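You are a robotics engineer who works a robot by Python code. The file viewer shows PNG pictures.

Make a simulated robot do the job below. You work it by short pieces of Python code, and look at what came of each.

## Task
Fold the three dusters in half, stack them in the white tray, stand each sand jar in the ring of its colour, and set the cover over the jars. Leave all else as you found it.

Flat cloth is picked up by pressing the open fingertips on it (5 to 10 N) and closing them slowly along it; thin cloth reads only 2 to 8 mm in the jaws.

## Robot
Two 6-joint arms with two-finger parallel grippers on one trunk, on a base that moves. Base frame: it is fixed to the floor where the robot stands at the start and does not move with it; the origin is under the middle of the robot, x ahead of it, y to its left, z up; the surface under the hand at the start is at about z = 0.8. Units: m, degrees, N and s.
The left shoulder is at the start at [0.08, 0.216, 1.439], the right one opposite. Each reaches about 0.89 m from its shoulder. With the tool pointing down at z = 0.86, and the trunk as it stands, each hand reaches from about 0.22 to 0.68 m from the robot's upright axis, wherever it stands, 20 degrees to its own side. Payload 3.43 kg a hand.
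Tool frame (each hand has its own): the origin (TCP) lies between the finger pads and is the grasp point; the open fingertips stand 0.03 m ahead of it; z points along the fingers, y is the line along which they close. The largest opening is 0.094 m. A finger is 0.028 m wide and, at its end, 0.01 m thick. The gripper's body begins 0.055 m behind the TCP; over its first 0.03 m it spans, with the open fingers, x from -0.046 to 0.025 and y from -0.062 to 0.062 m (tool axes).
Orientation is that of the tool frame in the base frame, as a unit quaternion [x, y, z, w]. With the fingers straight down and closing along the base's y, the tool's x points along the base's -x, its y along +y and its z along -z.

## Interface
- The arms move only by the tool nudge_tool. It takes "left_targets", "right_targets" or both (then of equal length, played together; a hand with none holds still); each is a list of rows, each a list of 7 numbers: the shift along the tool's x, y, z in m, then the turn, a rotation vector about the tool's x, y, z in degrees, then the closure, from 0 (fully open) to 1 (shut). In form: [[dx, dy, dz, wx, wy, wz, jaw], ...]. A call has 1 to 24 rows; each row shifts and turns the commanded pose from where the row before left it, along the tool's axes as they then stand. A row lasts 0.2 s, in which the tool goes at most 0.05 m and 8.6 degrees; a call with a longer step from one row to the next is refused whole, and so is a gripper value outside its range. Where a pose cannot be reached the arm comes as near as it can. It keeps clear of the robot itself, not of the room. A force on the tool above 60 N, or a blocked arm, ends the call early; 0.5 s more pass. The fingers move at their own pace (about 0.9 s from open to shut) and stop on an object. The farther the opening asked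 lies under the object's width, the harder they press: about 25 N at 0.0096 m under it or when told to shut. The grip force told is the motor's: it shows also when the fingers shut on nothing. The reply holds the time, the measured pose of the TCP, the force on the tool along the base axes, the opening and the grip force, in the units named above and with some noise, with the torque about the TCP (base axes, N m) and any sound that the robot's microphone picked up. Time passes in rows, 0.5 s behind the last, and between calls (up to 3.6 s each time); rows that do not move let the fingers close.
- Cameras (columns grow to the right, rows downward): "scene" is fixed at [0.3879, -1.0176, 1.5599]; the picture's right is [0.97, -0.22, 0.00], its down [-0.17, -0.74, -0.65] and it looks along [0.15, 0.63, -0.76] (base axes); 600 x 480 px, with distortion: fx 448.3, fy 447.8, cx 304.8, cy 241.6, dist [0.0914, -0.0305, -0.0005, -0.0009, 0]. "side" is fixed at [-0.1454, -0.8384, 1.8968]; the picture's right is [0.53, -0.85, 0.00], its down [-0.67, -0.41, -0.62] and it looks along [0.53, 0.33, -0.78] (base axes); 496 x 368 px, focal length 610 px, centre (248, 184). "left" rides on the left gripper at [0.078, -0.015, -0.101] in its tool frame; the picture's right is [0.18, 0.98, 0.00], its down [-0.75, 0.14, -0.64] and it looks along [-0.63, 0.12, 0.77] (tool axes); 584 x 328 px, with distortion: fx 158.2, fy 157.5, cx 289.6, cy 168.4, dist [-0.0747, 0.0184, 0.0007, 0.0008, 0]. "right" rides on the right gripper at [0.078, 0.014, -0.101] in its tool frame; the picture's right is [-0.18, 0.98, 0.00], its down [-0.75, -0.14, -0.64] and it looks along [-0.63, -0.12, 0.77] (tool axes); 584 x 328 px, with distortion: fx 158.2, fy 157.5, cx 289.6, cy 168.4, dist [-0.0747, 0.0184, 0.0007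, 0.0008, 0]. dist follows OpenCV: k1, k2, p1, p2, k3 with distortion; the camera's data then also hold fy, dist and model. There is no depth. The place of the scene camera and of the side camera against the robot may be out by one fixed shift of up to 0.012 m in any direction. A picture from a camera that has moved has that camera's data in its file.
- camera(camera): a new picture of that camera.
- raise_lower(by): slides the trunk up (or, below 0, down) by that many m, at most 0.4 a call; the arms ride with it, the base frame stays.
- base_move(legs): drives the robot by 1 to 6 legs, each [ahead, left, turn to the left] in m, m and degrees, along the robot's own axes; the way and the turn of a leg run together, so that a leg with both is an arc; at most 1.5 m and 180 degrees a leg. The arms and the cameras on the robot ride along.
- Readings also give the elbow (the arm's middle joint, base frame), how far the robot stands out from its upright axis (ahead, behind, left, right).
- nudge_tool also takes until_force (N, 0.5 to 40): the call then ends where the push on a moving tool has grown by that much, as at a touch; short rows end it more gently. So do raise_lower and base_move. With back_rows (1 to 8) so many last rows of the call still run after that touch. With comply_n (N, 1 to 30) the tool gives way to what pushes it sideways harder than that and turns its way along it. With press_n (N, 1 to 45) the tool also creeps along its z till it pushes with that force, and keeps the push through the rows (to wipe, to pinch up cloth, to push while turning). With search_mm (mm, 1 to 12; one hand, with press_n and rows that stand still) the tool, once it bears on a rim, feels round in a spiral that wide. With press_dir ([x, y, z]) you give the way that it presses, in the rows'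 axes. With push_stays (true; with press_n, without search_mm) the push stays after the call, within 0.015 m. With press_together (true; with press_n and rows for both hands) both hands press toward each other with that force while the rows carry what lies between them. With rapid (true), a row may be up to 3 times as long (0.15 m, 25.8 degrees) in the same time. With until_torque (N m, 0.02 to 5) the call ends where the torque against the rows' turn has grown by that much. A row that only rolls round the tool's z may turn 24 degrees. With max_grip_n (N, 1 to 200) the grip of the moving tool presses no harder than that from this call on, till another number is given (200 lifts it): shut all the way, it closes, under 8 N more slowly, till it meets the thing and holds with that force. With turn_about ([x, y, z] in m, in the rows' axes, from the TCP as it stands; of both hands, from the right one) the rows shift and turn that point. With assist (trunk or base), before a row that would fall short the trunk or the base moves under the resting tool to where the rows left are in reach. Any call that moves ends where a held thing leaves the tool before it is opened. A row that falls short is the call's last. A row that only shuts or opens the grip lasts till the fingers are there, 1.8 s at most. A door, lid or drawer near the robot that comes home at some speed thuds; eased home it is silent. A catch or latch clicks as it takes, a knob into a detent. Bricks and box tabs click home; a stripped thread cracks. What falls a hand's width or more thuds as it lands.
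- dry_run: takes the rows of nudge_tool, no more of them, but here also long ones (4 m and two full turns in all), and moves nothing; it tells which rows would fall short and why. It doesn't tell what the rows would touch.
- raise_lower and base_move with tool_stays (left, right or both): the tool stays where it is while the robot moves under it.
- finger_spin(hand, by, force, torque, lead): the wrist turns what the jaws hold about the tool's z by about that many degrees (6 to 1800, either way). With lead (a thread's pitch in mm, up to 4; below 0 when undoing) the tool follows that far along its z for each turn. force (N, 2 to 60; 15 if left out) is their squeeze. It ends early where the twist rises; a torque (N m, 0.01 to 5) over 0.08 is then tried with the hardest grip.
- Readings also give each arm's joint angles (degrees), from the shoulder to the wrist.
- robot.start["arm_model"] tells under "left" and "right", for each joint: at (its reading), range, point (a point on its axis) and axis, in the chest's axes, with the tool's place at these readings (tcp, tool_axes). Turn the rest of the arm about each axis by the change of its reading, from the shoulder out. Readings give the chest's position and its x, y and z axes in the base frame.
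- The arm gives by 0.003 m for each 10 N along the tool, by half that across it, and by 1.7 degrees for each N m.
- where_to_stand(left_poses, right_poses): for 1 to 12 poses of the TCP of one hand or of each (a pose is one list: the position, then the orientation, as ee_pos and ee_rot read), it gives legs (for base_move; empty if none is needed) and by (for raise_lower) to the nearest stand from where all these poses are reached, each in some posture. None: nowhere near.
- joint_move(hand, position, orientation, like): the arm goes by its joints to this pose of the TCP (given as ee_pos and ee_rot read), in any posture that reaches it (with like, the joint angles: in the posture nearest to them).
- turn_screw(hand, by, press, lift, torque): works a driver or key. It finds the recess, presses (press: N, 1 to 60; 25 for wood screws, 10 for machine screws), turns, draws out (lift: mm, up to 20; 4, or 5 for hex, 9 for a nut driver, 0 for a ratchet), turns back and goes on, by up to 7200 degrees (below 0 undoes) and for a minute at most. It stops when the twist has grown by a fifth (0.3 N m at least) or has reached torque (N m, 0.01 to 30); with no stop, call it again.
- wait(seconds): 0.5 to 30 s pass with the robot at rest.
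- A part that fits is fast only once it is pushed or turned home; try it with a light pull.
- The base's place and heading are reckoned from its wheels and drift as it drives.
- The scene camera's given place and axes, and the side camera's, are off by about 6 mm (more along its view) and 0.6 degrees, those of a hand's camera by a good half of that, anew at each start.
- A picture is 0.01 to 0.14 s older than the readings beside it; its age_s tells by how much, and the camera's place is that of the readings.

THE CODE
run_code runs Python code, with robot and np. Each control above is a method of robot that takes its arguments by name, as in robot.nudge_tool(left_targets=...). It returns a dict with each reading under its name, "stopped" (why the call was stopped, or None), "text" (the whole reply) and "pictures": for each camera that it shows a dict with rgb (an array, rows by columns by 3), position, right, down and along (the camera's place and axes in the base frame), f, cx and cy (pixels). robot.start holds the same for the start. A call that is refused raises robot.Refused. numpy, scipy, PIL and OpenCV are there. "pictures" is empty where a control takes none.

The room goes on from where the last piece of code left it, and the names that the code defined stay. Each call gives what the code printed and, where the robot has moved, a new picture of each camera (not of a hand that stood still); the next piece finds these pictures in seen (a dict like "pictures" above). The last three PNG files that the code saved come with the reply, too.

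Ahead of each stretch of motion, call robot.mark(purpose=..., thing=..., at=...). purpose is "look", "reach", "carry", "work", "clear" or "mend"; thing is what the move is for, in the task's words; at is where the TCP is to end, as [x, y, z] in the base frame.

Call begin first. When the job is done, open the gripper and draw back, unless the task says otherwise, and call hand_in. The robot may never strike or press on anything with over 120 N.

Request:
begin()

```text
The code runs in /workdir/runs/start0.
t: 0.0
left_ee_pos: [0.5551, -0.0075, 1.044]
left_ee_rot: [0.001, 1.0, -0.001, -0.002]
left_wrist_force: [0.0, 0.0, 0.0]
left_ft_torque: [0.0, 0.0, 0.0]
left_grip_width: 0.094
left_grasp_force: 0.0
left_joint angles: [-25.1, 31.6, 0.0, 83.2, 0.2, -114.9, 25.1]
left_elbow: [0.28, 0.122, 1.15]
right_ee_pos: [0.3084, -0.4074, 0.9649]
right_ee_rot: [0.0, 1.0, 0.0, 0.0]
right_wrist_force: [0.0, 0.0, 0.0]
right_ft_torque: [0.0, 0.0, 0.0]
right_grip_width: 0.094
right_grasp_force: 0.1
right_joint angles: [40.0, -7.0, 0.0, 120.9, 0.0, -114.0, -40.0]
right_elbow: [0.075, -0.211, 1.075]
trunk travel left (down, up): [-0.77, 0.07]
robot x, y, heading: [0.0004, -0.0008, 0.3]
stands out: [0.61, 0.33, 0.31, 0.47]
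chest position: [0.0003, -0.0001, 1.4389]
chest axes: [[1.0, 0.0, -0.0002], [0.0, 1.0, 0.0001], [0.0002, -0.0001, 1.0]]
at 0 s; pictures: scene, right, left, side
```

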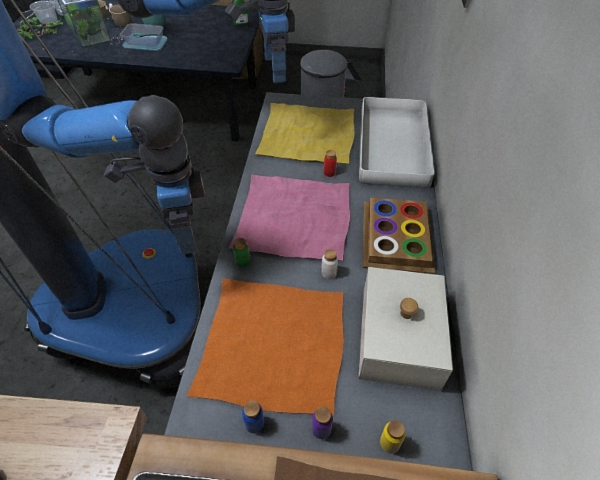

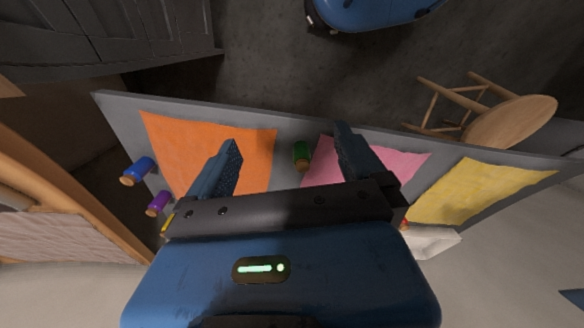

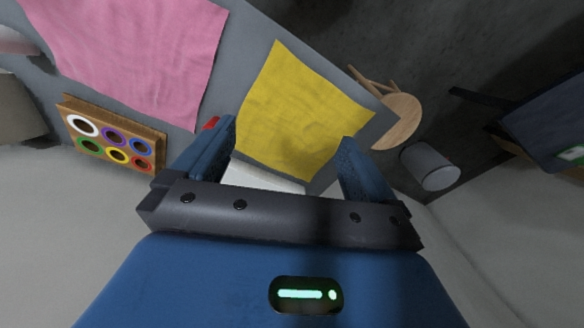

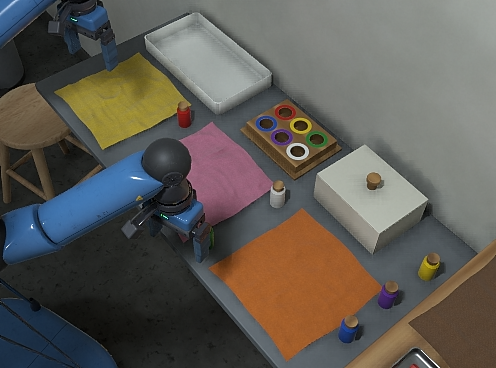

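```python
import numpy as np, cv2, os
from PIL import Image
print(os.getcwd())
S=robot.start
for k,v in S.items():
    if k not in('pictures',): print(k, v if k!='text' else '')
for n,p in S['pictures'].items():
    print(n,{k:v for k,v in p.items() if k!='rgb'})
def up(p,name,box=None,s=3):
    im=p['rgb'] if isinstance(p,dict) else p
    if box: im=im[box[1]:box[3],box[0]:box[2]]
    im=cv2.resize(im,None,fx=s,fy=s,interpolation=cv2.INTER_CUBIC)
    Image.fromarray(im).save(name)
up(S['pictures']['scene'],'a.png',(170,70,500,480),3)
up(S['pictures']['side'],'b.png',None,3)
```

```text
/workdir/runs/start0
stopped None
text 
t 0.0
left_ee_pos [0.5551, -0.0075, 1.044]
left_ee_rot [0.001, 1.0, -0.001, -0.002]
left_wrist_force [0.0, 0.0, 0.0]
left_ft_torque [0.0, 0.0, 0.0]
left_grip_width 0.094
left_grasp_force 0.0
left_joint angles [-25.1, 31.6, 0.0, 83.2, 0.2, -114.9, 25.1]
left_elbow [0.28, 0.122, 1.15]
right_ee_pos [0.3084, -0.4074, 0.9649]
right_ee_rot [0.0, 1.0, 0.0, 0.0]
right_wrist_force [0.0, 0.0, 0.0]
right_ft_torque [0.0, 0.0, 0.0]
right_grip_width 0.094
right_grasp_force 0.1
right_joint angles [40.0, -7.0, 0.0, 120.9, 0.0, -114.0, -40.0]
right_elbow [0.075, -0.211, 1.075]
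trunk travel left (down, up) [-0.77, 0.07]
robot x, y, heading [0.0004, -0.0008, 0.3]
stands out [0.61, 0.33, 0.31, 0.47]
chest position [0.0003, -0.0001, 1.4389]
chest axes [[1.0, 0.0, -0.0002], [0.0, 1.0, 0.0001], [0.0002, -0.0001, 1.0]]
arm_model {'left': {'at': [-25.08, 31.59, 0.0, 83.2, 0.21, -114.94, 25.11], 'range': [[-107.0, 107.0], [-66.0, 124.0], [0.0, 0.0], [2.0, 147.0], [-164.0, 164.0], [-115.0, 115.0], [-172.0, 172.0]], 'point': [[0.0797, 0.2158, 0.1021], [0.0797, 0.2157, 0.0002], [0.1313, 0.1916, -0.0924], [0.2803, 0.1219, -0.2891], [0.3779, 0.0762, -0.2801], [0.5554, -0.0069, -0.1895], [0.5552, -0.007, -0.2595]], 'axis': [[-0.0002, 0.0001, 1.0], [-0.4239, -0.9057, 0.0], [0.0, 0.0, 0.0], [-0.4239, -0.9057, 0.0], [-0.8222, 0.3848, -0.4194], [-0.4253, -0.9051, 0.0033], [0.0037, 0.0019, 1.0]], 'slides': [False, False, False, False, False, False, False], 'tcp': [0.5547, -0.0073, -0.3945], 'tool_axes': [[-1.0, 0.0011, 0.0037], [0.0011, 1.0, -0.0019], [-0.0037, -0.0019, -1.0]]}, 'right': {'at': [40.04, -6.95, 0.0, 120.95, 0.02, -114.0, -40.03], 'range': [[-107.0, 107.0], [-66.0, 124.0], [0.0, 0.0], [2.0, 147.0], [-164.0, 164.0], [-115.0, 115.0], [-172.0, 172.0]], 'point': [[0.0797, -0.2155, 0.1021], [0.0797, -0.2155, 0.0002], [0.0697, -0.2071, -0.1077], [0.0743, -0.211, -0.364], [0.1569, -0.2804, -0.3565], [0.3079, -0.4073, -0.2686], [0.308, -0.4073, -0.3386]], 'axis': [[0.0002, -0.0001, -1.0], [-0.6434, -0.7656, -0.0001], [0.0, 0.0, 0.0], [-0.6434, -0.7656, -0.0001], [0.6993, -0.5877, 0.4069], [-0.6432, -0.7657, -0.0004], [0.0004, 0.0002, -1.0]], 'slides': [False, False, False, False, False, False, False], 'tcp': [0.308, -0.4072, -0.4736], 'tool_axes': [[-1.0, 0.0001, -0.0004], [0.0001, 1.0, 0.0002], [0.0004, 0.0002, -1.0]]}}
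scene {'position': array([ 0.3879, -1.0176,  1.5599]), 'right': array([ 0.9746, -0.2239,  0.    ]), 'down': array([-0.1701, -0.7403, -0.6504]), 'along': array([ 0.1456,  0.6339, -0.7596]), 'f': 448.3, 'cx': 304.8, 'cy': 241.6, 'fy': 447.8, 'dist': array([ 0.0914, -0.0305, -0.0005, -0.0009,  0.    ]), 'model': 'radial', 'age_s': 0.081}
right {'position': array([ 0.231 , -0.3929,  1.0652]), 'right': array([1.855e-01, 9.827e-01, 7.000e-04]), 'down': array([ 0.7529, -0.1426,  0.6426]), 'along': array([ 0.6315, -0.1186, -0.7662]), 'f': 158.2, 'cx': 289.6, 'cy': 168.4, 'fy': 157.5, 'dist': array([-0.0747,  0.0184,  0.0007,  0.0008,  0.    ]), 'model': 'radial', 'age_s': 0.037}
left {'position': array([ 0.4779, -0.0223,  1.1453]), 'right': array([-1.819e-01,  9.833e-01, -9.000e-04]), 'down': array([0.7561, 0.1404, 0.6393]), 'along': array([ 0.6287,  0.1157, -0.769 ]), 'f': 158.2, 'cx': 289.6, 'cy': 168.4, 'fy': 157.5, 'dist': array([-0.0747,  0.0184,  0.0007,  0.0008,  0.    ]), 'model': 'radial', 'age_s': 0.018}
side {'position': array([-0.1454, -0.8384,  1.8968]), 'right': array([ 0.5288, -0.8487,  0.    ]), 'down': array([-0.666 , -0.415 , -0.6199]), 'along': array([ 0.5261,  0.3278, -0.7847]), 'f': 610.5, 'cx': 248.0, 'cy': 184.0, 'age_s': 0.075}
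at 0 s; pictures: a.png, b.png
```

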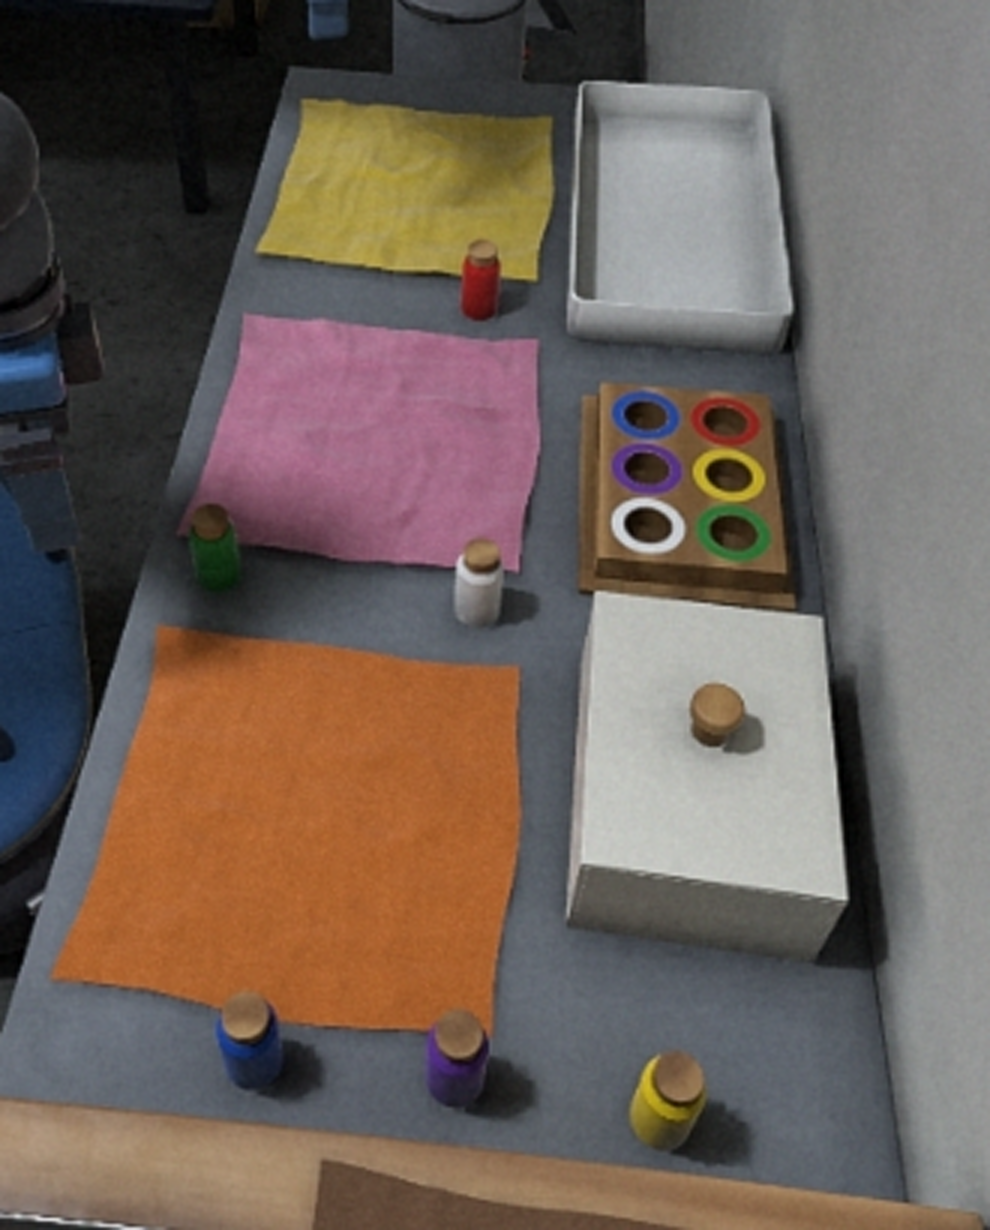

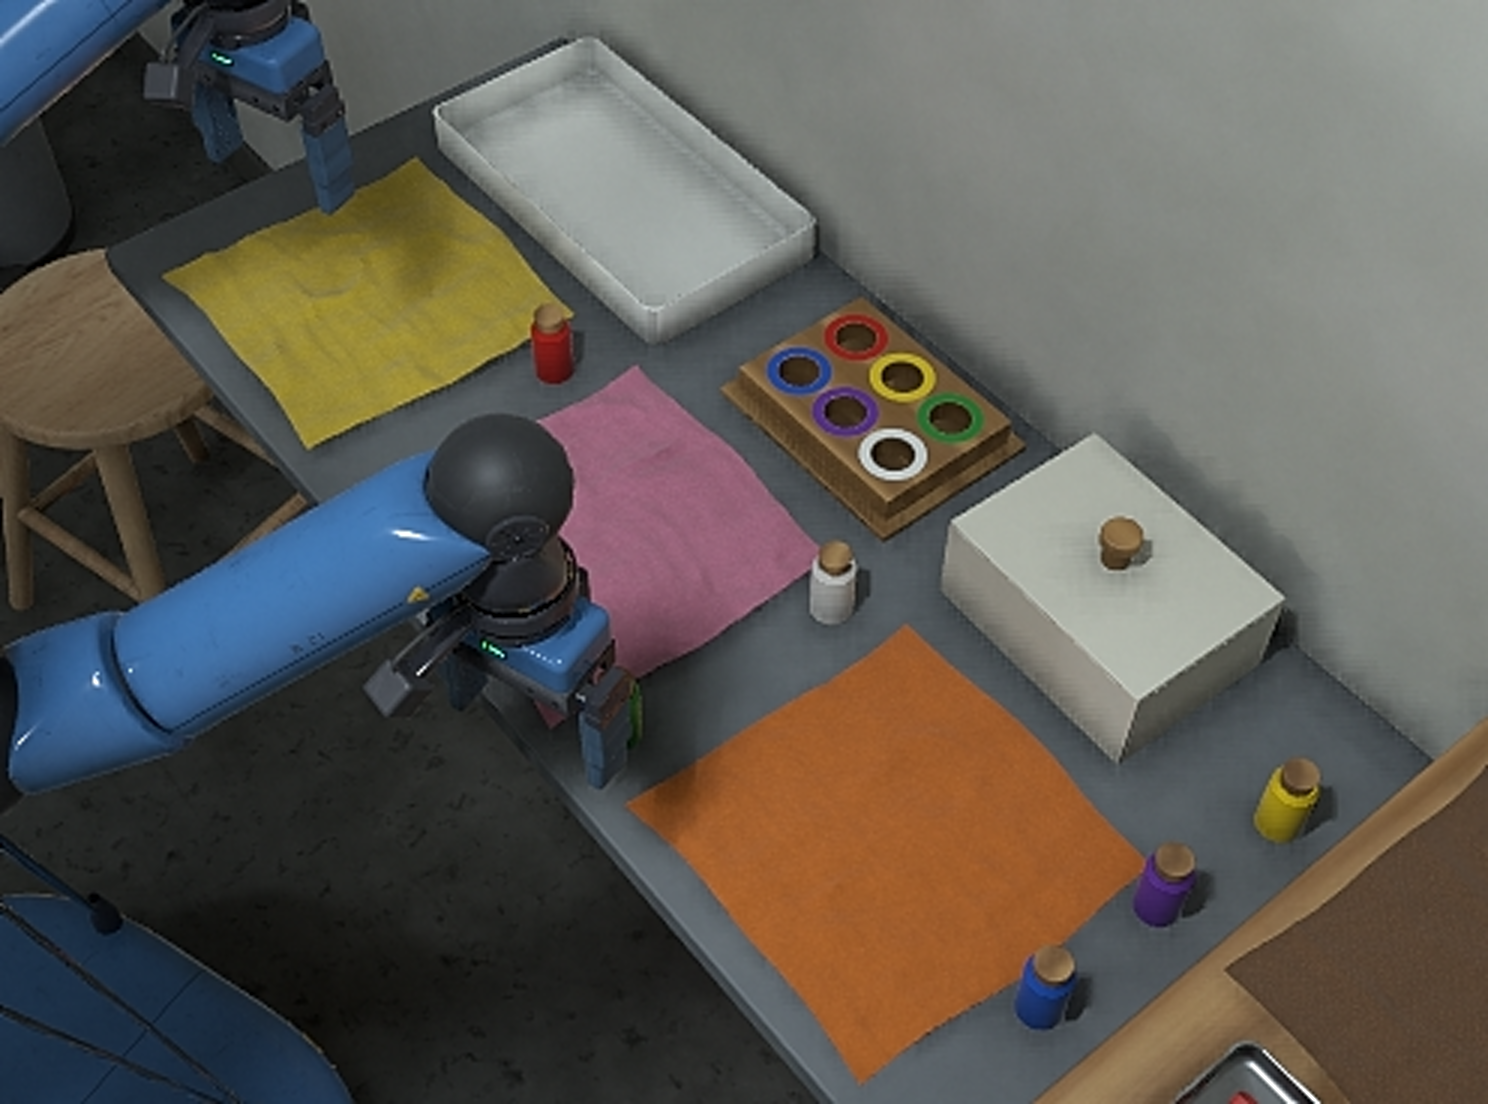

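```python
from scipy.spatial.transform import Rotation as Rot
from scipy.optimize import least_squares
def Kof(p):
    return np.array([[p['f'],0,p['cx']],[0,p.get('fy',p['f']),p['cy']],[0,0,1.]]), np.array(p.get('dist',np.zeros(5)),float)
def Rof(p): return np.array([p['right'],p['down'],p['along']],float)
def ray(p,uv):
    K,d=Kof(p)
    n=cv2.undistortPointsIter(np.array([[uv]],float),K,d,None,None,(3,100,1e-9))[0,0]
    v=Rof(p).T@np.array([n[0],n[1],1.]); return np.array(p['position'],float), v/np.linalg.norm(v)
def onz(p,uv,z):
    o,v=ray(p,uv); return o+v*(z-o[2])/v[2]
def proj(p,X):
    K,d=Kof(p); X=np.atleast_2d(np.array(X,float))
    c=(X-np.array(p['position']))@Rof(p).T
    uv,_=cv2.projectPoints(c,np.zeros(3),np.zeros(3),K,d); return uv[:,0]
def tri(obs):
    A=np.zeros((3,3));b=np.zeros(3);rs=[]
    for p,uv in obs:
        o,v=ray(p,uv);M=np.eye(3)-np.outer(v,v);A+=M;b+=M@o;rs.append((o,M))
    X=np.linalg.solve(A,b); return X,[round(float(np.linalg.norm(M@(X-o))),4) for o,M in rs]
def avg(cam,n=6):
    ps=[robot.camera(camera=cam)['pictures'][cam] for _ in range(n)]
    p=dict(ps[-1]); p['rgb']=np.mean([q['rgb'].astype(float) for q in ps],0).round().astype(np.uint8); return p
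np.set_printoptions(precision=4,suppress=True)
P0={c:avg(c) for c in ('scene','side','left','right')}
sc=P0['scene'];sd=P0['side']
def A(u,v): return ((u+.5)/3-.5+170,(v+.5)/3-.5+70)
def B(u,v): return ((u+.5)/3-.5,(v+.5)/3-.5)
pts={'y_nl':((302,100),(163,274)),'y_fl':((552,117),(416,158)),'y_fr':((537,280),(574,314)),'y_nr':((257,252),(310,447)),
'p_fl':((538,340),(637,366)),'p_fr':((519,570),(822,549)),'p_nr':((179,534),(550,726)),
'o_nl':((158,627),(627,804)),'o_fl':((519,667),(906,624)),'o_nr':((53,977),(861,1084)),'o_fr':((492,1034),(1146,860)),
'red':((482,250),(549,316)),'white':((482,553),(835,555)),'blue':((246,1015),(1054,962)),'purple':((460,1033),(1174,860)),'yellow':((679,1076),(1300,776)),
'knob':((717,705),(1122,533)),'cov_nl':((595,592),(950,520)),'cov_fl':((823,617),(1093,434)),'cov_fr':((847,901),(1284,597)),'cov_nr':((582,864),(1138,698)),'cov_nr_b':((567,921),(1119,762)),
'r_blue':((645,414),(798,370)),'r_red':((726,421),(855,337)),'r_pur':((647,468),(845,411)),'r_yel':((729,475),(902,377)),'r_wh':((648,525),(893,454)),'r_gr':((733,532),(950,417)),
'tab':((289,68),(106,250))}
for k,(a,b) in pts.items():
    X,e=tri([(sc,A(*a)),(sd,B(*b))]); print(k,X,e, onz(sc,A(*a),0.8)[:2], onz(sd,B(*b),0.8)[:2])
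up(P0['left'],'a.png',None,3);up(P0['right'],'b.png',None,3)
print(robot.camera(camera='side')['text'])
```

```text
y_nl [0.5654 0.1895 0.805 ] [0.0155, 0.0155] [0.5556 0.1734] [0.5847 0.2114]
y_fl [0.8018 0.1036 0.8042] [0.0142, 0.0142] [0.7905 0.089 ] [0.8229 0.1215]
y_fr [ 0.7152 -0.1339  0.8042] [0.0128, 0.0128] [ 0.706  -0.1452] [ 0.733  -0.1197]
y_nr [ 0.4811 -0.0462  0.8081] [0.0125, 0.0125] [ 0.4742 -0.0528] [ 0.4977 -0.0278]
p_fl [ 0.6913 -0.2144  0.8082] [0.0116, 0.0116] [ 0.6849 -0.2196] [ 0.7104 -0.1995]
p_fr [ 0.6101 -0.4399  0.8026] [0.0131, 0.0131] [ 0.6016 -0.4518] [ 0.6244 -0.4281]
p_nr [ 0.3731 -0.3571  0.8057] [0.0101, 0.0101] [ 0.3679 -0.3634] [ 0.3838 -0.3455]
o_nl [ 0.3492 -0.4393  0.8078] [0.0098, 0.0098] [ 0.344 -0.444] [ 0.36   -0.4277]
o_fl [ 0.5833 -0.5265  0.8061] [0.0097, 0.0097] [ 0.5784 -0.5323] [ 0.5961 -0.5168]
o_nr [ 0.2651 -0.6709  0.8059] [0.0072, 0.0072] [ 0.2613 -0.6752] [ 0.2714 -0.6636]
o_fr [ 0.4992 -0.7571  0.8068] [0.0088, 0.0088] [ 0.4957 -0.763 ] [ 0.5091 -0.749 ]
red [ 0.6561 -0.1566  0.8639] [0.0119, 0.0119] [ 0.6701 -0.0944] [ 0.7197 -0.103 ]
white [ 0.57   -0.4708  0.8649] [0.0095, 0.0095] [ 0.5798 -0.4306] [ 0.6246 -0.4395]
blue [ 0.3697 -0.7421  0.8692] [0.007, 0.007] [ 0.3645 -0.722 ] [ 0.409  -0.7292]
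purple [ 0.4739 -0.7752  0.8672] [0.0067, 0.0067] [ 0.4785 -0.7586] [ 0.5191 -0.765 ]
yellow [ 0.5741 -0.8195  0.8679] [0.0062, 0.0062] [ 0.5885 -0.8063] [ 0.6263 -0.8128]
knob [ 0.6579 -0.6455  0.9132] [0.0087, 0.0087] [ 0.6973 -0.59  ] [ 0.7601 -0.6162]
cov_nl [ 0.6275 -0.5312  0.883 ] [0.0099, 0.0099] [ 0.6485 -0.4828] [ 0.7015 -0.4977]
cov_fl [ 0.7606 -0.58    0.879 ] [0.0088, 0.0088] [ 0.7951 -0.5385] [ 0.8415 -0.5533]
cov_fr [ 0.6892 -0.7584  0.8853] [0.0082, 0.0082] [ 0.7206 -0.7339] [ 0.7678 -0.745 ]
cov_nr [ 0.5598 -0.7082  0.885 ] [0.0084, 0.0084] [ 0.5756 -0.6782] [ 0.6266 -0.69  ]
cov_nr_b [ 0.5576 -0.7082  0.8109] [0.0071, 0.0071] [ 0.5559 -0.7103] [ 0.5701 -0.701 ]
r_blue [ 0.7371 -0.3398  0.8326] [0.0112, 0.0112] [ 0.7425 -0.3223] [ 0.7772 -0.3153]
r_red [ 0.796  -0.3584  0.8296] [0.0111, 0.0111] [ 0.8016 -0.3441] [ 0.8355 -0.3363]
r_pur [ 0.7193 -0.3937  0.8324] [0.0108, 0.0108] [ 0.7245 -0.3779] [ 0.7578 -0.3714]
r_yel [ 0.7757 -0.4133  0.8316] [0.0107, 0.0107] [ 0.7824 -0.3987] [ 0.8157 -0.3923]
r_wh [ 0.7003 -0.4474  0.8331] [0.0101, 0.0101] [ 0.706  -0.4323] [ 0.7377 -0.4272]
r_gr [ 0.7567 -0.4668  0.8334] [0.0105, 0.0105] [ 0.764  -0.4525] [ 0.7971 -0.447 ]
tab [0.5635 0.2554 0.8018] [0.0157, 0.0157] [0.5529 0.233 ] [0.581  0.2752]
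taken
at 0 s; pictures: a.png, b.png
```

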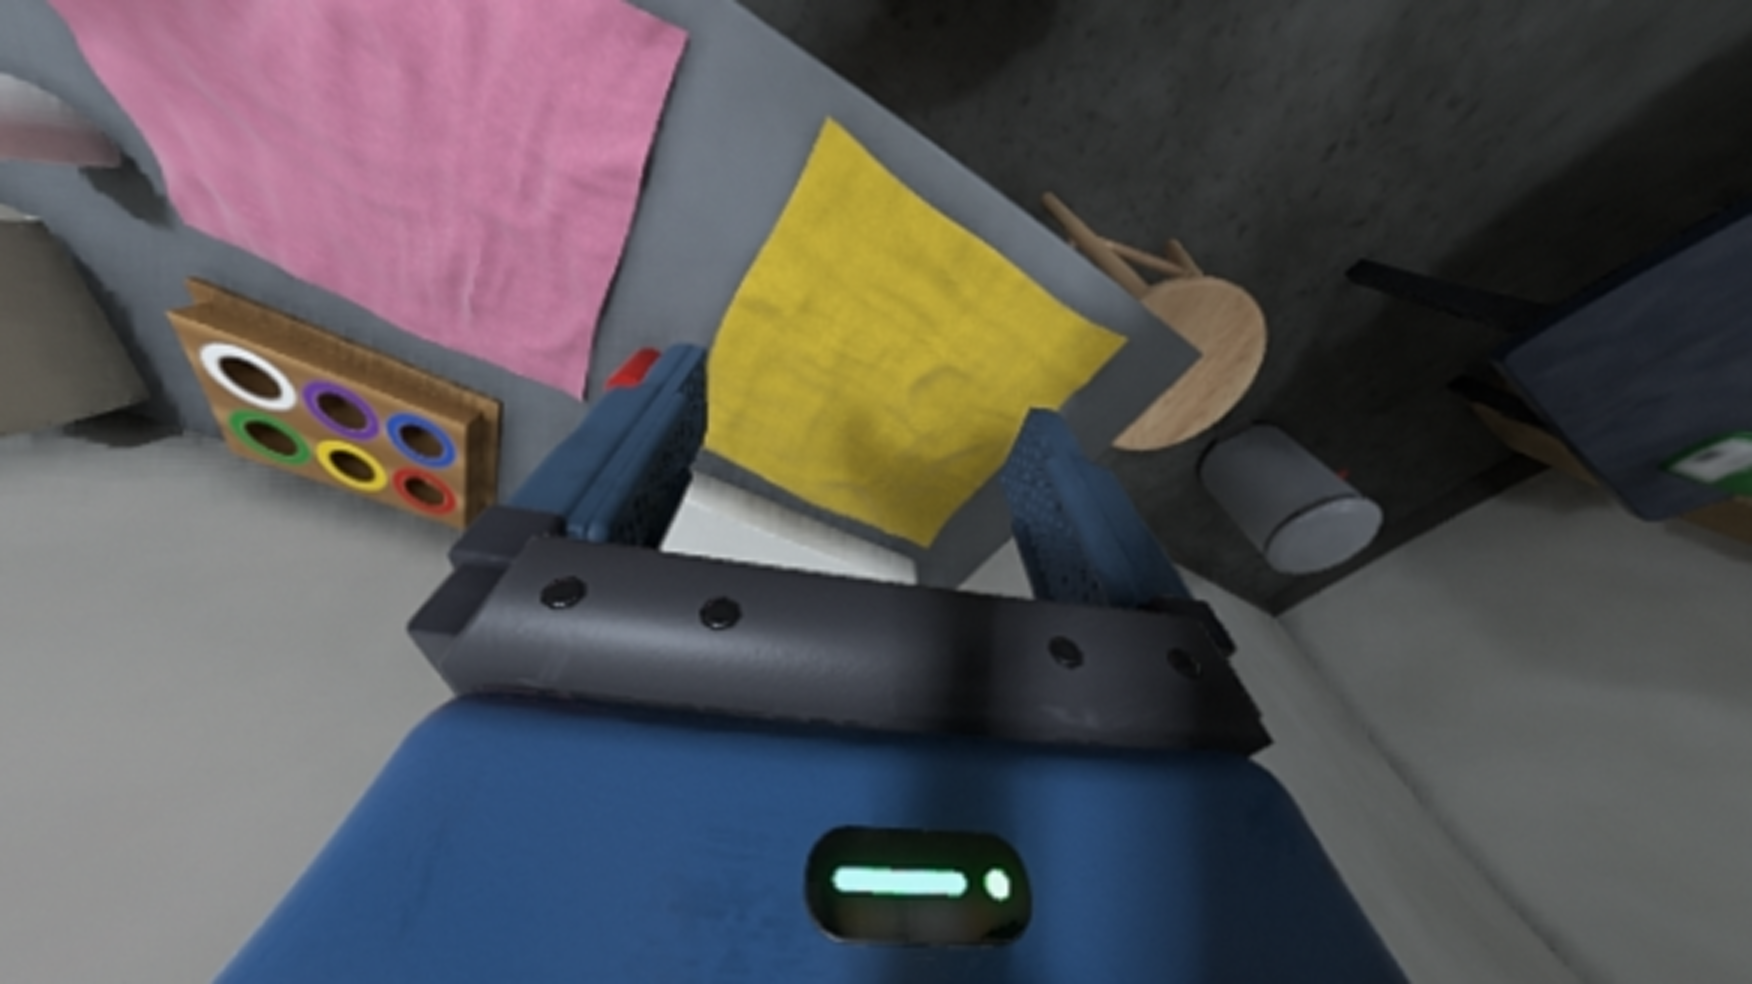

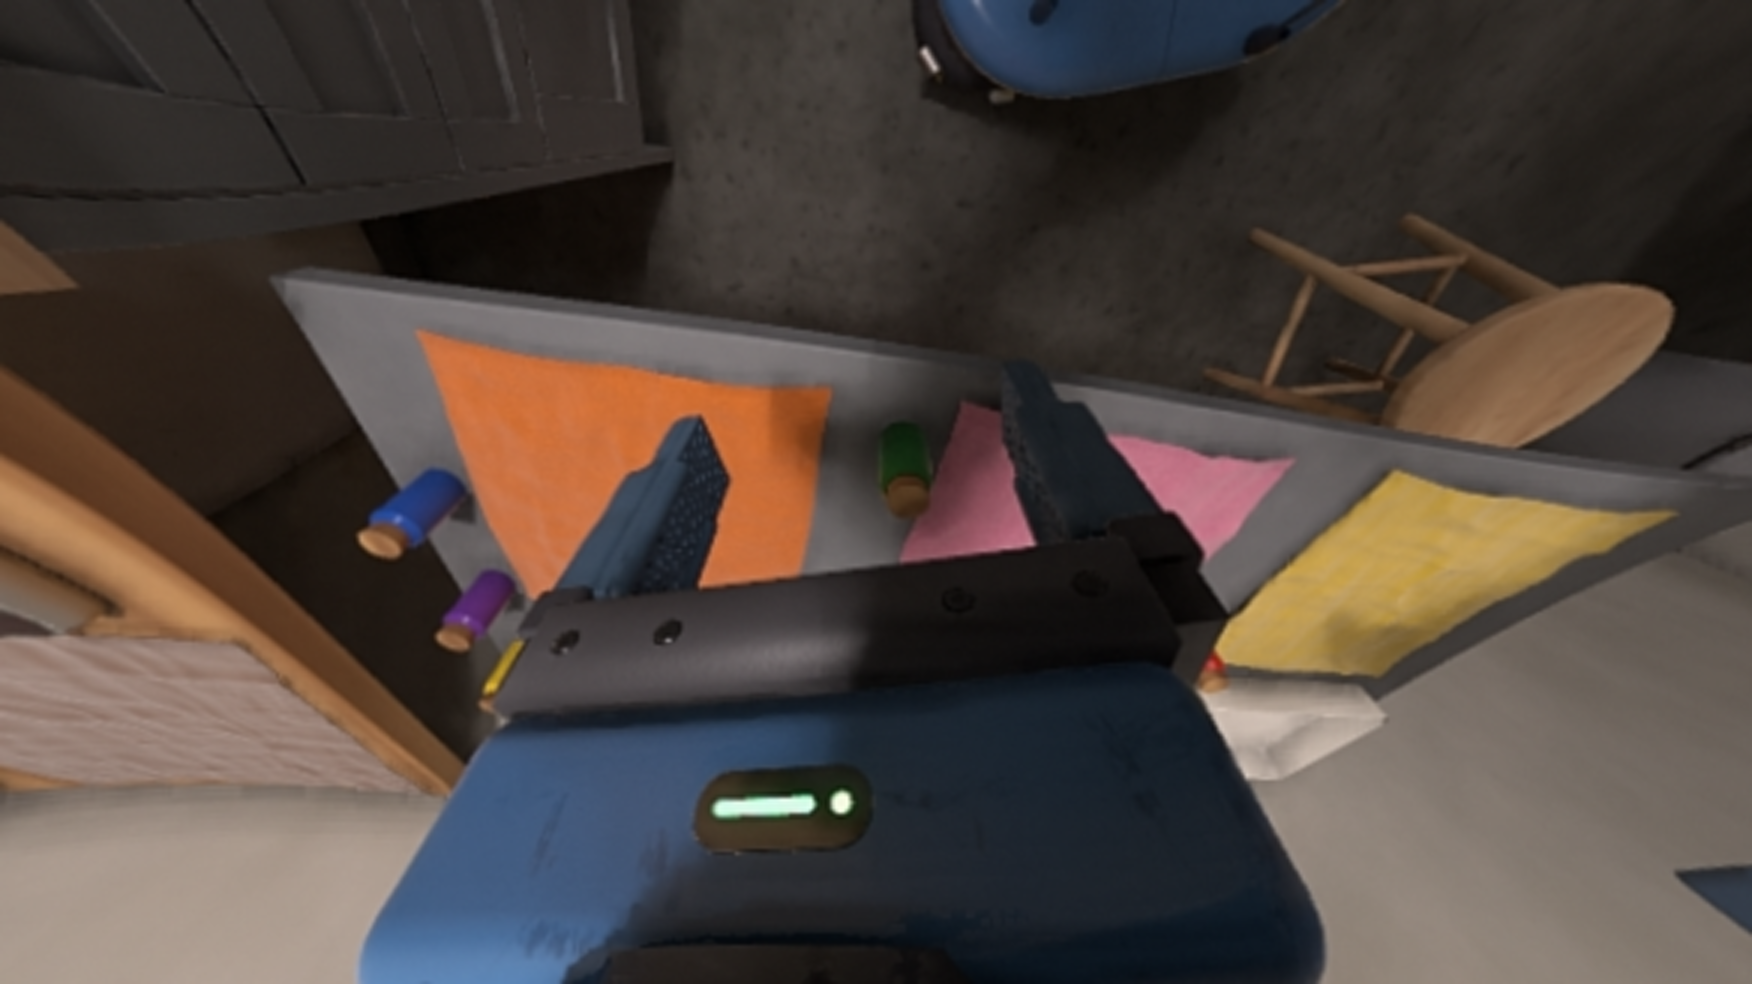

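```python
def tool(r,h): return np.array(r[h+'_ee_pos']), Rot.from_quat(r[h+'_ee_rot']).as_matrix()
def zoom(p,box,s,marks=None,grid=10,gain=1.0):
    im=p['rgb'][box[1]:box[3],box[0]:box[2]].astype(float)
    im=np.clip(255*(im/255)**(1/gain),0,255).astype(np.uint8)
    im=cv2.resize(im,None,fx=s,fy=s,interpolation=cv2.INTER_CUBIC).copy()
    if grid:
        for u in range((box[0]//grid+1)*grid,box[2],grid):
            x=int((u-box[0]+.5)*s); cv2.line(im,(x,0),(x,8),(255,255,0),1); cv2.putText(im,str(u),(x-12,20),0,0.4,(255,255,0),1)
        for v in range((box[1]//grid+1)*grid,box[3],grid):
            y=int((v-box[1]+.5)*s); cv2.line(im,(0,y),(8,y),(255,255,0),1); cv2.putText(im,str(v),(10,y+4),0,0.4,(255,255,0),1)
    if marks is not None:
        for u,v in marks:
            cv2.circle(im,(int((u-box[0]+.5)*s),int((v-box[1]+.5)*s)),2,(255,0,0),-1)
    return im
def tips(r,h,w=None):
    t,R=tool(r,h); w=r[h+'_grip_width'] if w is None else w
    return np.array([t+R@np.array([x,sy*(w/2+dy),0.03]) for sy in(-1,1) for x in(-0.014,0.014) for dy in (0,0.01)])
def save(name,*ims):
    H=max(i.shape[0] for i in ims)
    Image.fromarray(np.hstack([np.pad(i,((0,H-i.shape[0]),(0,4),(0,0))) for i in ims])).save(name)
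save('a.png',zoom(sc,(245,0,315,95),9,proj(sc,tips(S,'left')),gain=1.6),zoom(sc,(145,175,215,270),9,proj(sc,tips(S,'right')),gain=1.6))
save('b.png',zoom(sd,(45,0,130,85),9,proj(sd,tips(S,'left')),gain=1.6),zoom(sd,(135,190,225,275),9,proj(sd,tips(S,'right')),gain=1.6))
save('c.png',zoom(P0['left'],(190,90,400,220),4,proj(P0['left'],tips(S,'left')),gain=1.6),zoom(P0['right'],(180,90,390,220),4,proj(P0['right'],tips(S,'right')),gain=1.6))
```

```text
at 0 s; pictures: a.png, b.png, c.png
```

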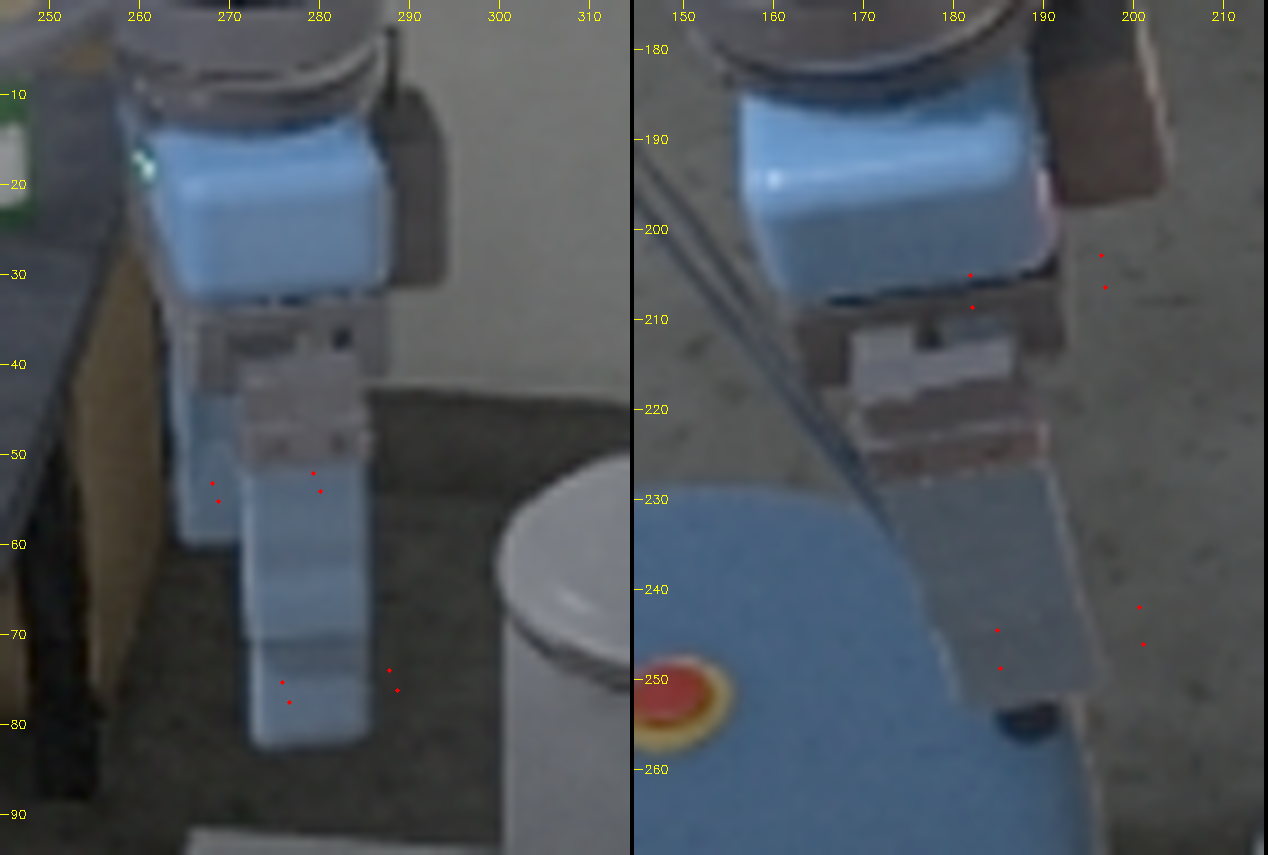

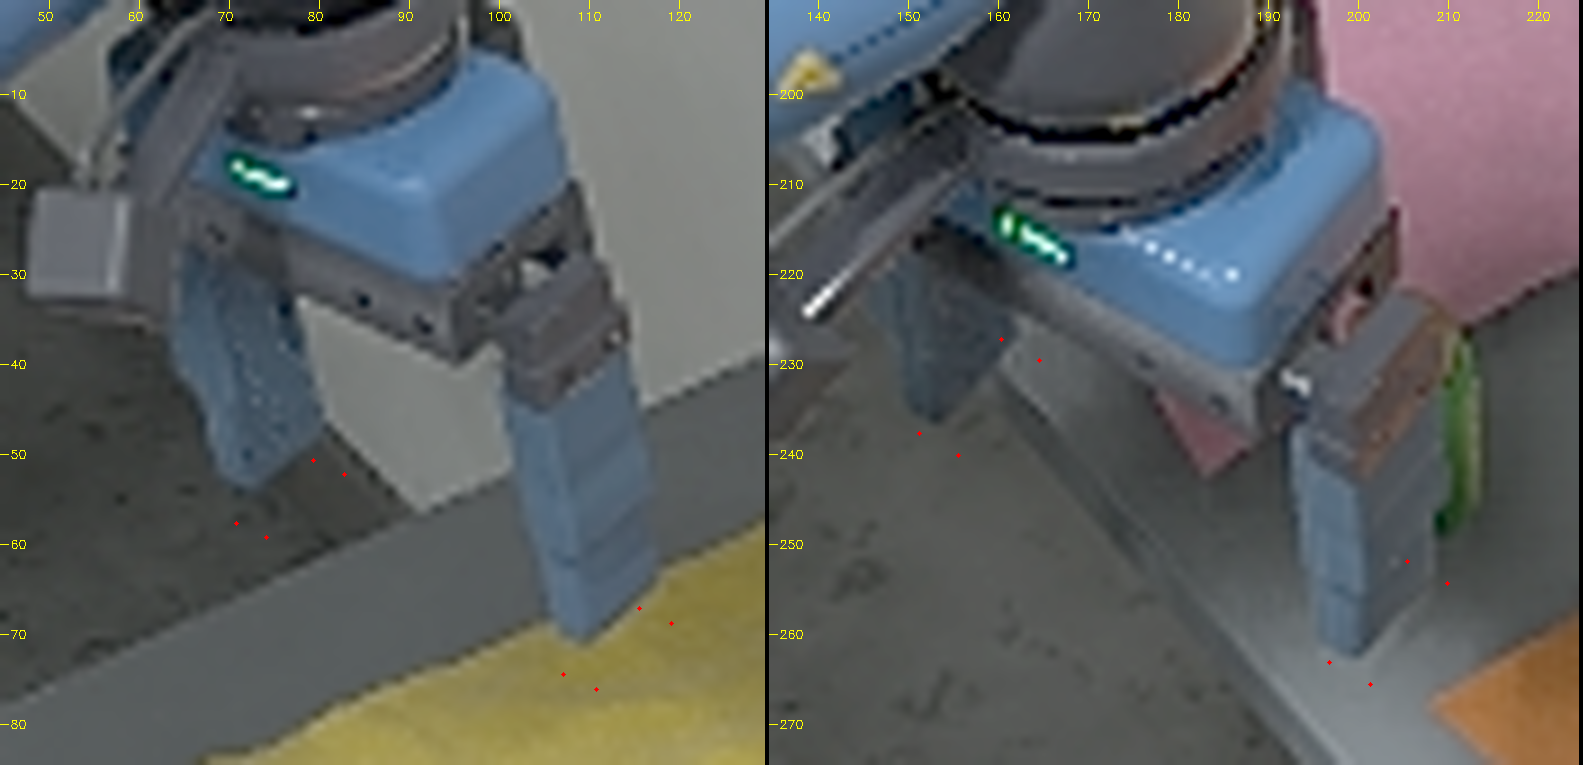

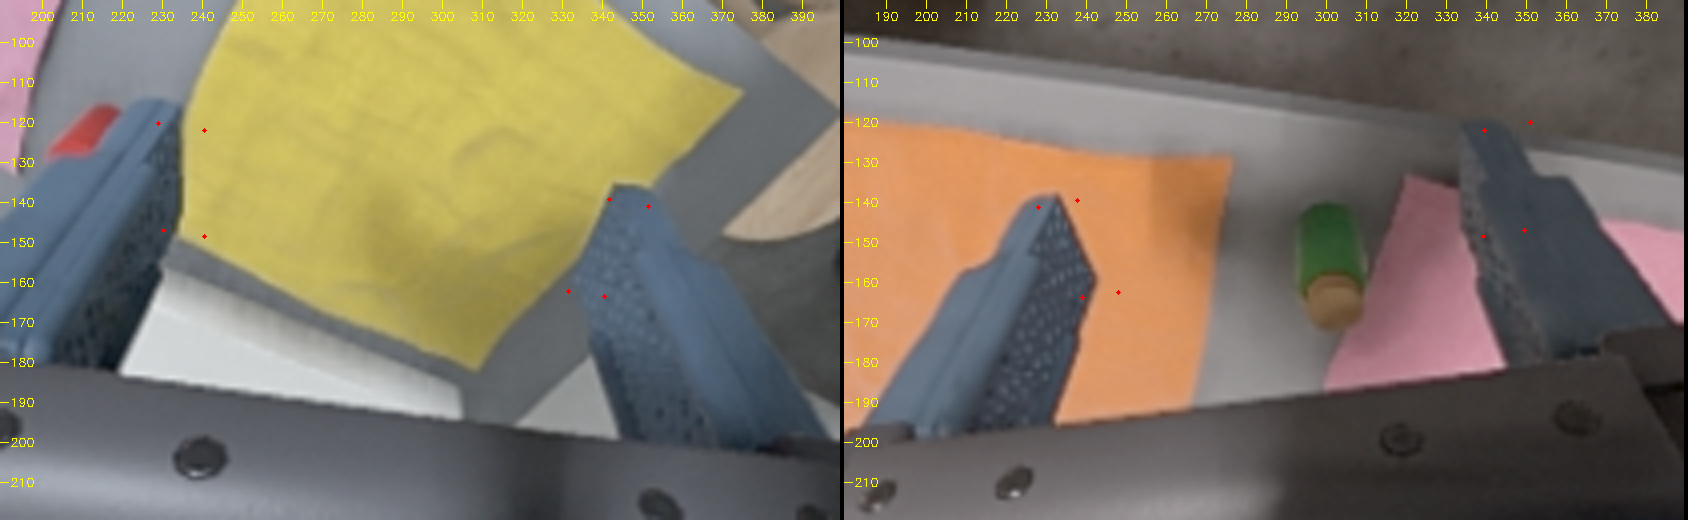

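```python
def tp(h,x,y,r=S):
    t,R=tool(r,h); return t+R@np.array([x,y,0.03])
# views: name -> (picture, camera id, toolpose or None)
views={'sc':(sc,'scene',None),'sd':(sd,'side',None),'l0':(P0['left'],'left',tool(S,'left')),'r0':(P0['right'],'right',tool(S,'right'))}
known=[('sc',tp('left',.014,-.057),(272.8,82.5)),('sc',tp('left',-.014,-.057),(285.3,82.0)),('sc',tp('left',.014,.047),(264.6,60.0)),
('sc',tp('right',.014,-.057),(181.3,253.7)),('sc',tp('right',-.014,-.057),(196.8,251.3)),
('sd',tp('left',.014,-.047),(105.9,69.3)),('sd',tp('left',.014,-.057),(109.7,71.2)),('sd',tp('left',-.014,-.057),(118,63.5)),('sd',tp('left',.014,.047),(72.7,54.5)),('sd',tp('left',-.014,.047),(81,47.5)),
('sd',tp('right',.014,-.047),(195.5,261.3)),('sd',tp('right',.014,-.057),(200,262.8)),('sd',tp('right',.014,.047),(153.5,236.7)),('sd',tp('right',-.014,.047),(162,226.5))]
obs={}
for k,(a,b) in pts.items(): obs[k]={'sc':A(*a),'sd':B(*b)}
obs['p_nl']={'sc':A(244,315)}; obs['green']={'sc':A(210,518)}
for k,v in {'y_nr':(829,117),'y_nl':(1127,340),'y_fl':(927,548),'p_nl':(688,34),'p_fl':(584,400),'r_wh':(247,375),'r_pur':(340,410),'r_blue':(421,440),'r_gr':(268,437),'r_yel':(351,465),'r_red':(424,491),'tab':(1202,354)}.items(): obs[k]['l0']=B(*v)
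for k,v in {'o_nr':(416,330),'o_nl':(832,389),'p_nr':(962,401),'p_nl':(1294,459),'y_nr':(1394,470),'y_nl':(1676,513),'y_fl':(1381,677),'blue':(382,542),'purple':(455,638),'green':(908,499)}.items(): obs[k]['r0']=B(*v)
CAMS=['scene','side','left','right']
def corr(p,cid,tl,C):
    c=C[cid]; q=dict(p)
    R=Rof(p); u,_,vt=np.linalg.svd(R); R=u@vt
    if tl is None: q['position']=np.array(p['position'])+c[:3]
    else: q['position']=np.array(p['position'])+R.T@c[:3]
    R=Rot.from_rotvec(c[3:]).as_matrix()@R
    q['right'],q['down'],q['along']=R; return q
flat=['y_nl','y_fl','y_fr','y_nr','p_fl','p_fr','p_nr','p_nl','o_nl','o_fl','o_nr','o_fr']
groups=[(flat,0.0015),(['red','white','blue','purple','yellow','green'],0.0005),(['r_blue','r_red','r_pur','r_yel','r_wh','r_gr'],0.0003),(['cov_nl','cov_fl','cov_fr','cov_nr'],0.0005)]
def BA(verbose=True,extra=None):
    keys=[k for k in obs if len(obs[k])>=2]
    X0=[tri([(views[v][0],uv) for v,uv in obs[k].items()])[0] for k in keys]
    def unpack(x): return {c:x[6*i:6*i+6] for i,c in enumerate(CAMS)}, x[24:27], dict(zip(keys,x[27:].reshape(-1,3)))
    def res(x,lab=False):
        C,sh,X=unpack(x); V={v:corr(*views[v],C) for v in views}; r=[];L=[]
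        for c in CAMS:
            if c in('scene','side'): r+=list((C[c][:3]-sh)/0.005)+list(C[c][3:]/np.radians(0.5))
            else: r+=list(C[c][:3]/0.0025)+list(C[c][3:]/np.radians(0.3))
        r+=list(sh/0.006)
        for v,Pk,uv in known:
            e=proj(V[v],Pk)[0]-uv; r+=list(e/0.9); L.append((v,'tip',e))
        for v in V:
            ks=[k for k in keys if v in obs[k]]
            if not ks: continue
            E=proj(V[v],[X[k] for k in ks])-np.array([obs[k][v] for k in ks]); r+=list(E.ravel()/0.5); L+=[(v,k,e) for k,e in zip(ks,E)]
        for g,s in groups:
            z=np.array([X[k][2] for k in g if k in X]); r+=list((z-z.mean())/s)
        if extra: r+=list(extra(X))
        return L if lab else np.array(r)
    sol=least_squares(res,np.r_[np.zeros(27),np.ravel(X0)],loss='soft_l1',x_scale=0.01)
    C,sh,X=unpack(sol.x)
    if verbose:
        for c in C: print(c,C[c][:3],np.degrees(C[c][3:]))
        for k in X: print(k,X[k])
        print([(v,k,e.round(1)) for v,k,e in res(sol.x,True) if np.linalg.norm(e)>1.0], sol.cost)
    return C,X
C,X=BA()
```

```text
scene [-0.0004  0.004   0.0043] [-0.2769 -0.5686  0.1022]
side [ 0.0016  0.0073 -0.0017] [ 0.4269 -0.3571  0.3706]
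left [-0.     0.004  0.008] [ 0.2962 -0.5316  0.4482]
right [ 0.0045  0.0039 -0.005 ] [-0.1507 -0.139   0.2688]
y_nl [0.5709 0.189  0.8032]
y_fl [0.806  0.1019 0.805 ]
y_fr [ 0.7201 -0.1336  0.8036]
y_nr [ 0.4859 -0.0441  0.8044]
p_fl [ 0.698  -0.2116  0.8045]
p_fr [ 0.6145 -0.4381  0.8033]
p_nr [ 0.3776 -0.3561  0.8039]
o_nl [ 0.3545 -0.4357  0.8033]
o_fl [ 0.5888 -0.5243  0.8034]
o_nr [ 0.2693 -0.6686  0.8031]
o_fr [ 0.5046 -0.7554  0.8031]
red [ 0.6604 -0.1563  0.8636]
white [ 0.5747 -0.4689  0.8636]
blue [ 0.3743 -0.7393  0.8637]
purple [ 0.4789 -0.773   0.8635]
yellow [ 0.5805 -0.8174  0.8636]
knob [ 0.6635 -0.6431  0.9107]
cov_nl [ 0.6331 -0.5285  0.88  ]
cov_fl [ 0.765  -0.5791  0.8799]
cov_fr [ 0.6969 -0.7561  0.8799]
cov_nr [ 0.5657 -0.7055  0.88  ]
cov_nr_b [ 0.5639 -0.7058  0.8067]
r_blue [ 0.7423 -0.3384  0.8316]
r_red [ 0.7996 -0.3586  0.8315]
r_pur [ 0.7243 -0.3925  0.8316]
r_yel [ 0.7809 -0.412   0.8315]
r_wh [ 0.7055 -0.4458  0.8316]
r_gr [ 0.7624 -0.4652  0.8316]
tab [0.5687 0.2545 0.8001]
p_nl [ 0.4634 -0.1228  0.8026]
green [ 0.401  -0.3977  0.8636]
[('sd', 'tip', array([-0.3, -1.2])), ('sc', 'p_fr', array([ 0.1, -2. ]))] 33.97424542306128
at 0 s; pictures: none, as the robot has not moved
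```

```python
TH=np.radians(-19.7)
U=np.array([np.cos(TH),np.sin(TH),0]);Vv=np.array([-np.sin(TH),np.cos(TH),0]);Z=np.array([0,0,1.])
def W(u,v,z): return u*U+v*Vv+z*Z
def T(X): X=np.array(X); return np.stack([X@U,X@Vv,X@Z],-1)
def cc(p,cid): return corr(p,cid,None if cid in('scene','side') else 1,C)
def ortho(p,z,ur=(0.40,1.0),vr=(-0.68,0.48),res=0.001,grid=0.05,gain=1.0):
    # picture: up = +u (away), right = -v
    us=np.arange(ur[1],ur[0],-res); vs=np.arange(vr[1],vr[0],-res)
    UU,VV=np.meshgrid(us,vs,indexing='ij')
    Pw=UU[...,None]*U+VV[...,None]*Vv+z*Z
    c=(Pw-np.array(p['position']))@Rof(p).T
    K,d=Kof(p); x=c[...,0]/c[...,2];y=c[...,1]/c[...,2];r2=x*x+y*y
    k=1+d[0]*r2+d[1]*r2**2
    xd=x*k+2*d[2]*x*y+d[3]*(r2+2*x*x); yd=y*k+d[2]*(r2+2*y*y)+2*d[3]*x*y
    mu=(K[0,0]*xd+K[0,2]).astype(np.float32);mv=(K[1,1]*yd+K[1,2]).astype(np.float32); mu[c[...,2]<=0]=-10
    im=cv2.remap(p['rgb'],mu,mv,cv2.INTER_CUBIC)
    if gain!=1: im=np.clip(255*(im/255.)**(1/gain),0,255).astype(np.uint8)
    if grid:
        ov=im.copy()
        for u in np.arange(np.ceil(ur[0]/grid)*grid,ur[1],grid):
            y=int(round((ur[1]-u)/res)); cv2.line(ov,(0,y),(im.shape[1],y),(0,255,255),1); cv2.putText(im,'%.2f'%u,(2,y-2),0,0.4,(255,255,0),1);cv2.putText(ov,'%.2f'%u,(2,y-2),0,0.4,(255,255,0),1)
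        for v in np.arange(np.ceil(vr[0]/grid)*grid,vr[1],grid):
            x=int(round((vr[1]-v)/res)); cv2.line(ov,(x,0),(x,im.shape[0]),(0,255,255),1); cv2.putText(im,'%.2f'%v,(x+2,12),0,0.4,(255,255,0),1);cv2.putText(ov,'%.2f'%v,(x+2,12),0,0.4,(255,255,0),1)
        im=cv2.addWeighted(im,0.75,ov,0.25,0)
    return im
for k in X: print(k,T(X[k]))
scC=cc(sc,'scene');sdC=cc(sd,'side')
for k,(a,b) in {'tray_nl':((582,84),(434,110)),'tray_fl':((770,91),(593,35)),'tray_fr':((793,312),(820,219)),'tray_nr':((569,297),(650,310)),'tray_nr_b':((568,334),(652,343)),
 'rk_nl':((600,383),(738,367)),'rk_fl':((772,394),(862,297)),'rk_fr':((786,573),(1012,427)),'rk_nr':((597,557),(888,503)),'rb_nl':((582,395),(722,388)),'rb_fr':((795,600),(1025,444)),'rb_nr':((580,585),(884,533))}.items():
    x,e=tri([(scC,A(*a)),(sdC,B(*b))]);print(k,T(x),e)
save('a.png',ortho(scC,0.803,res=0.0008));save('b.png',ortho(sdC,0.803,res=0.0008))
```

```text
y_nl [0.4737 0.3704 0.8032]
y_fl [0.7245 0.3676 0.805 ]
y_fr [0.723  0.117  0.8036]
y_nr [0.4723 0.1223 0.8044]
p_fl [0.7284 0.0361 0.8045]
p_fr [ 0.7262 -0.2053  0.8033]
p_nr [ 0.4755 -0.208   0.8039]
o_nl [ 0.4807 -0.2907  0.8033]
o_fl [ 0.7311 -0.2952  0.8034]
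o_nr [ 0.4789 -0.5387  0.8031]
o_fr [ 0.7297 -0.5411  0.8031]
red [0.6744 0.0755 0.8636]
white [ 0.6991 -0.2477  0.8636]
blue [ 0.6016 -0.5698  0.8637]
purple [ 0.7114 -0.5663  0.8635]
yellow [ 0.8221 -0.5739  0.8636]
knob [ 0.8415 -0.3818  0.9107]
cov_nl [ 0.7742 -0.2842  0.88  ]
cov_fl [ 0.9155 -0.2873  0.8799]
cov_fr [ 0.911  -0.4769  0.8799]
cov_nr [ 0.7705 -0.4735  0.88  ]
cov_nr_b [ 0.7688 -0.4744  0.8067]
r_blue [ 0.8129 -0.0684  0.8316]
r_red [ 0.8737 -0.0681  0.8315]
r_pur [ 0.8142 -0.1253  0.8316]
r_yel [ 0.8741 -0.1247  0.8315]
r_wh [ 0.8144 -0.1819  0.8316]
r_gr [ 0.8746 -0.1809  0.8316]
tab [0.4496 0.4313 0.8001]
p_nl [0.4776 0.0406 0.8026]
green [ 0.5116 -0.2392  0.8636]
tray_nl [0.7506 0.3698 0.8426] [0.0008, 0.0008]
tray_fl [0.9293 0.376  0.8413] [0.0012, 0.0012]
tray_fr [0.9277 0.0431 0.8496] [0.0004, 0.0004]
tray_nr [0.7493 0.0428 0.8493] [0.0006, 0.0006]
tray_nr_b [0.7527 0.047  0.8062] [0.0005, 0.0005]
rk_nl [ 0.7782 -0.0352  0.8296] [0.0003, 0.0003]
rk_fl [ 0.9107 -0.033   0.8285] [0.0013, 0.0013]
rk_fr [ 0.9083 -0.2154  0.8307] [0.0018, 0.0018]
rk_nr [ 0.779  -0.2166  0.8326] [0.0003, 0.0003]
rb_nl [ 0.7659 -0.0302  0.8096] [0.0002, 0.0002]
rb_fr [ 0.9179 -0.2235  0.8116] [0.0021, 0.0021]
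rb_nr [ 0.77   -0.2248  0.8107] [0.0003, 0.0003]
at 0 s; pictures: a.png, b.png
```

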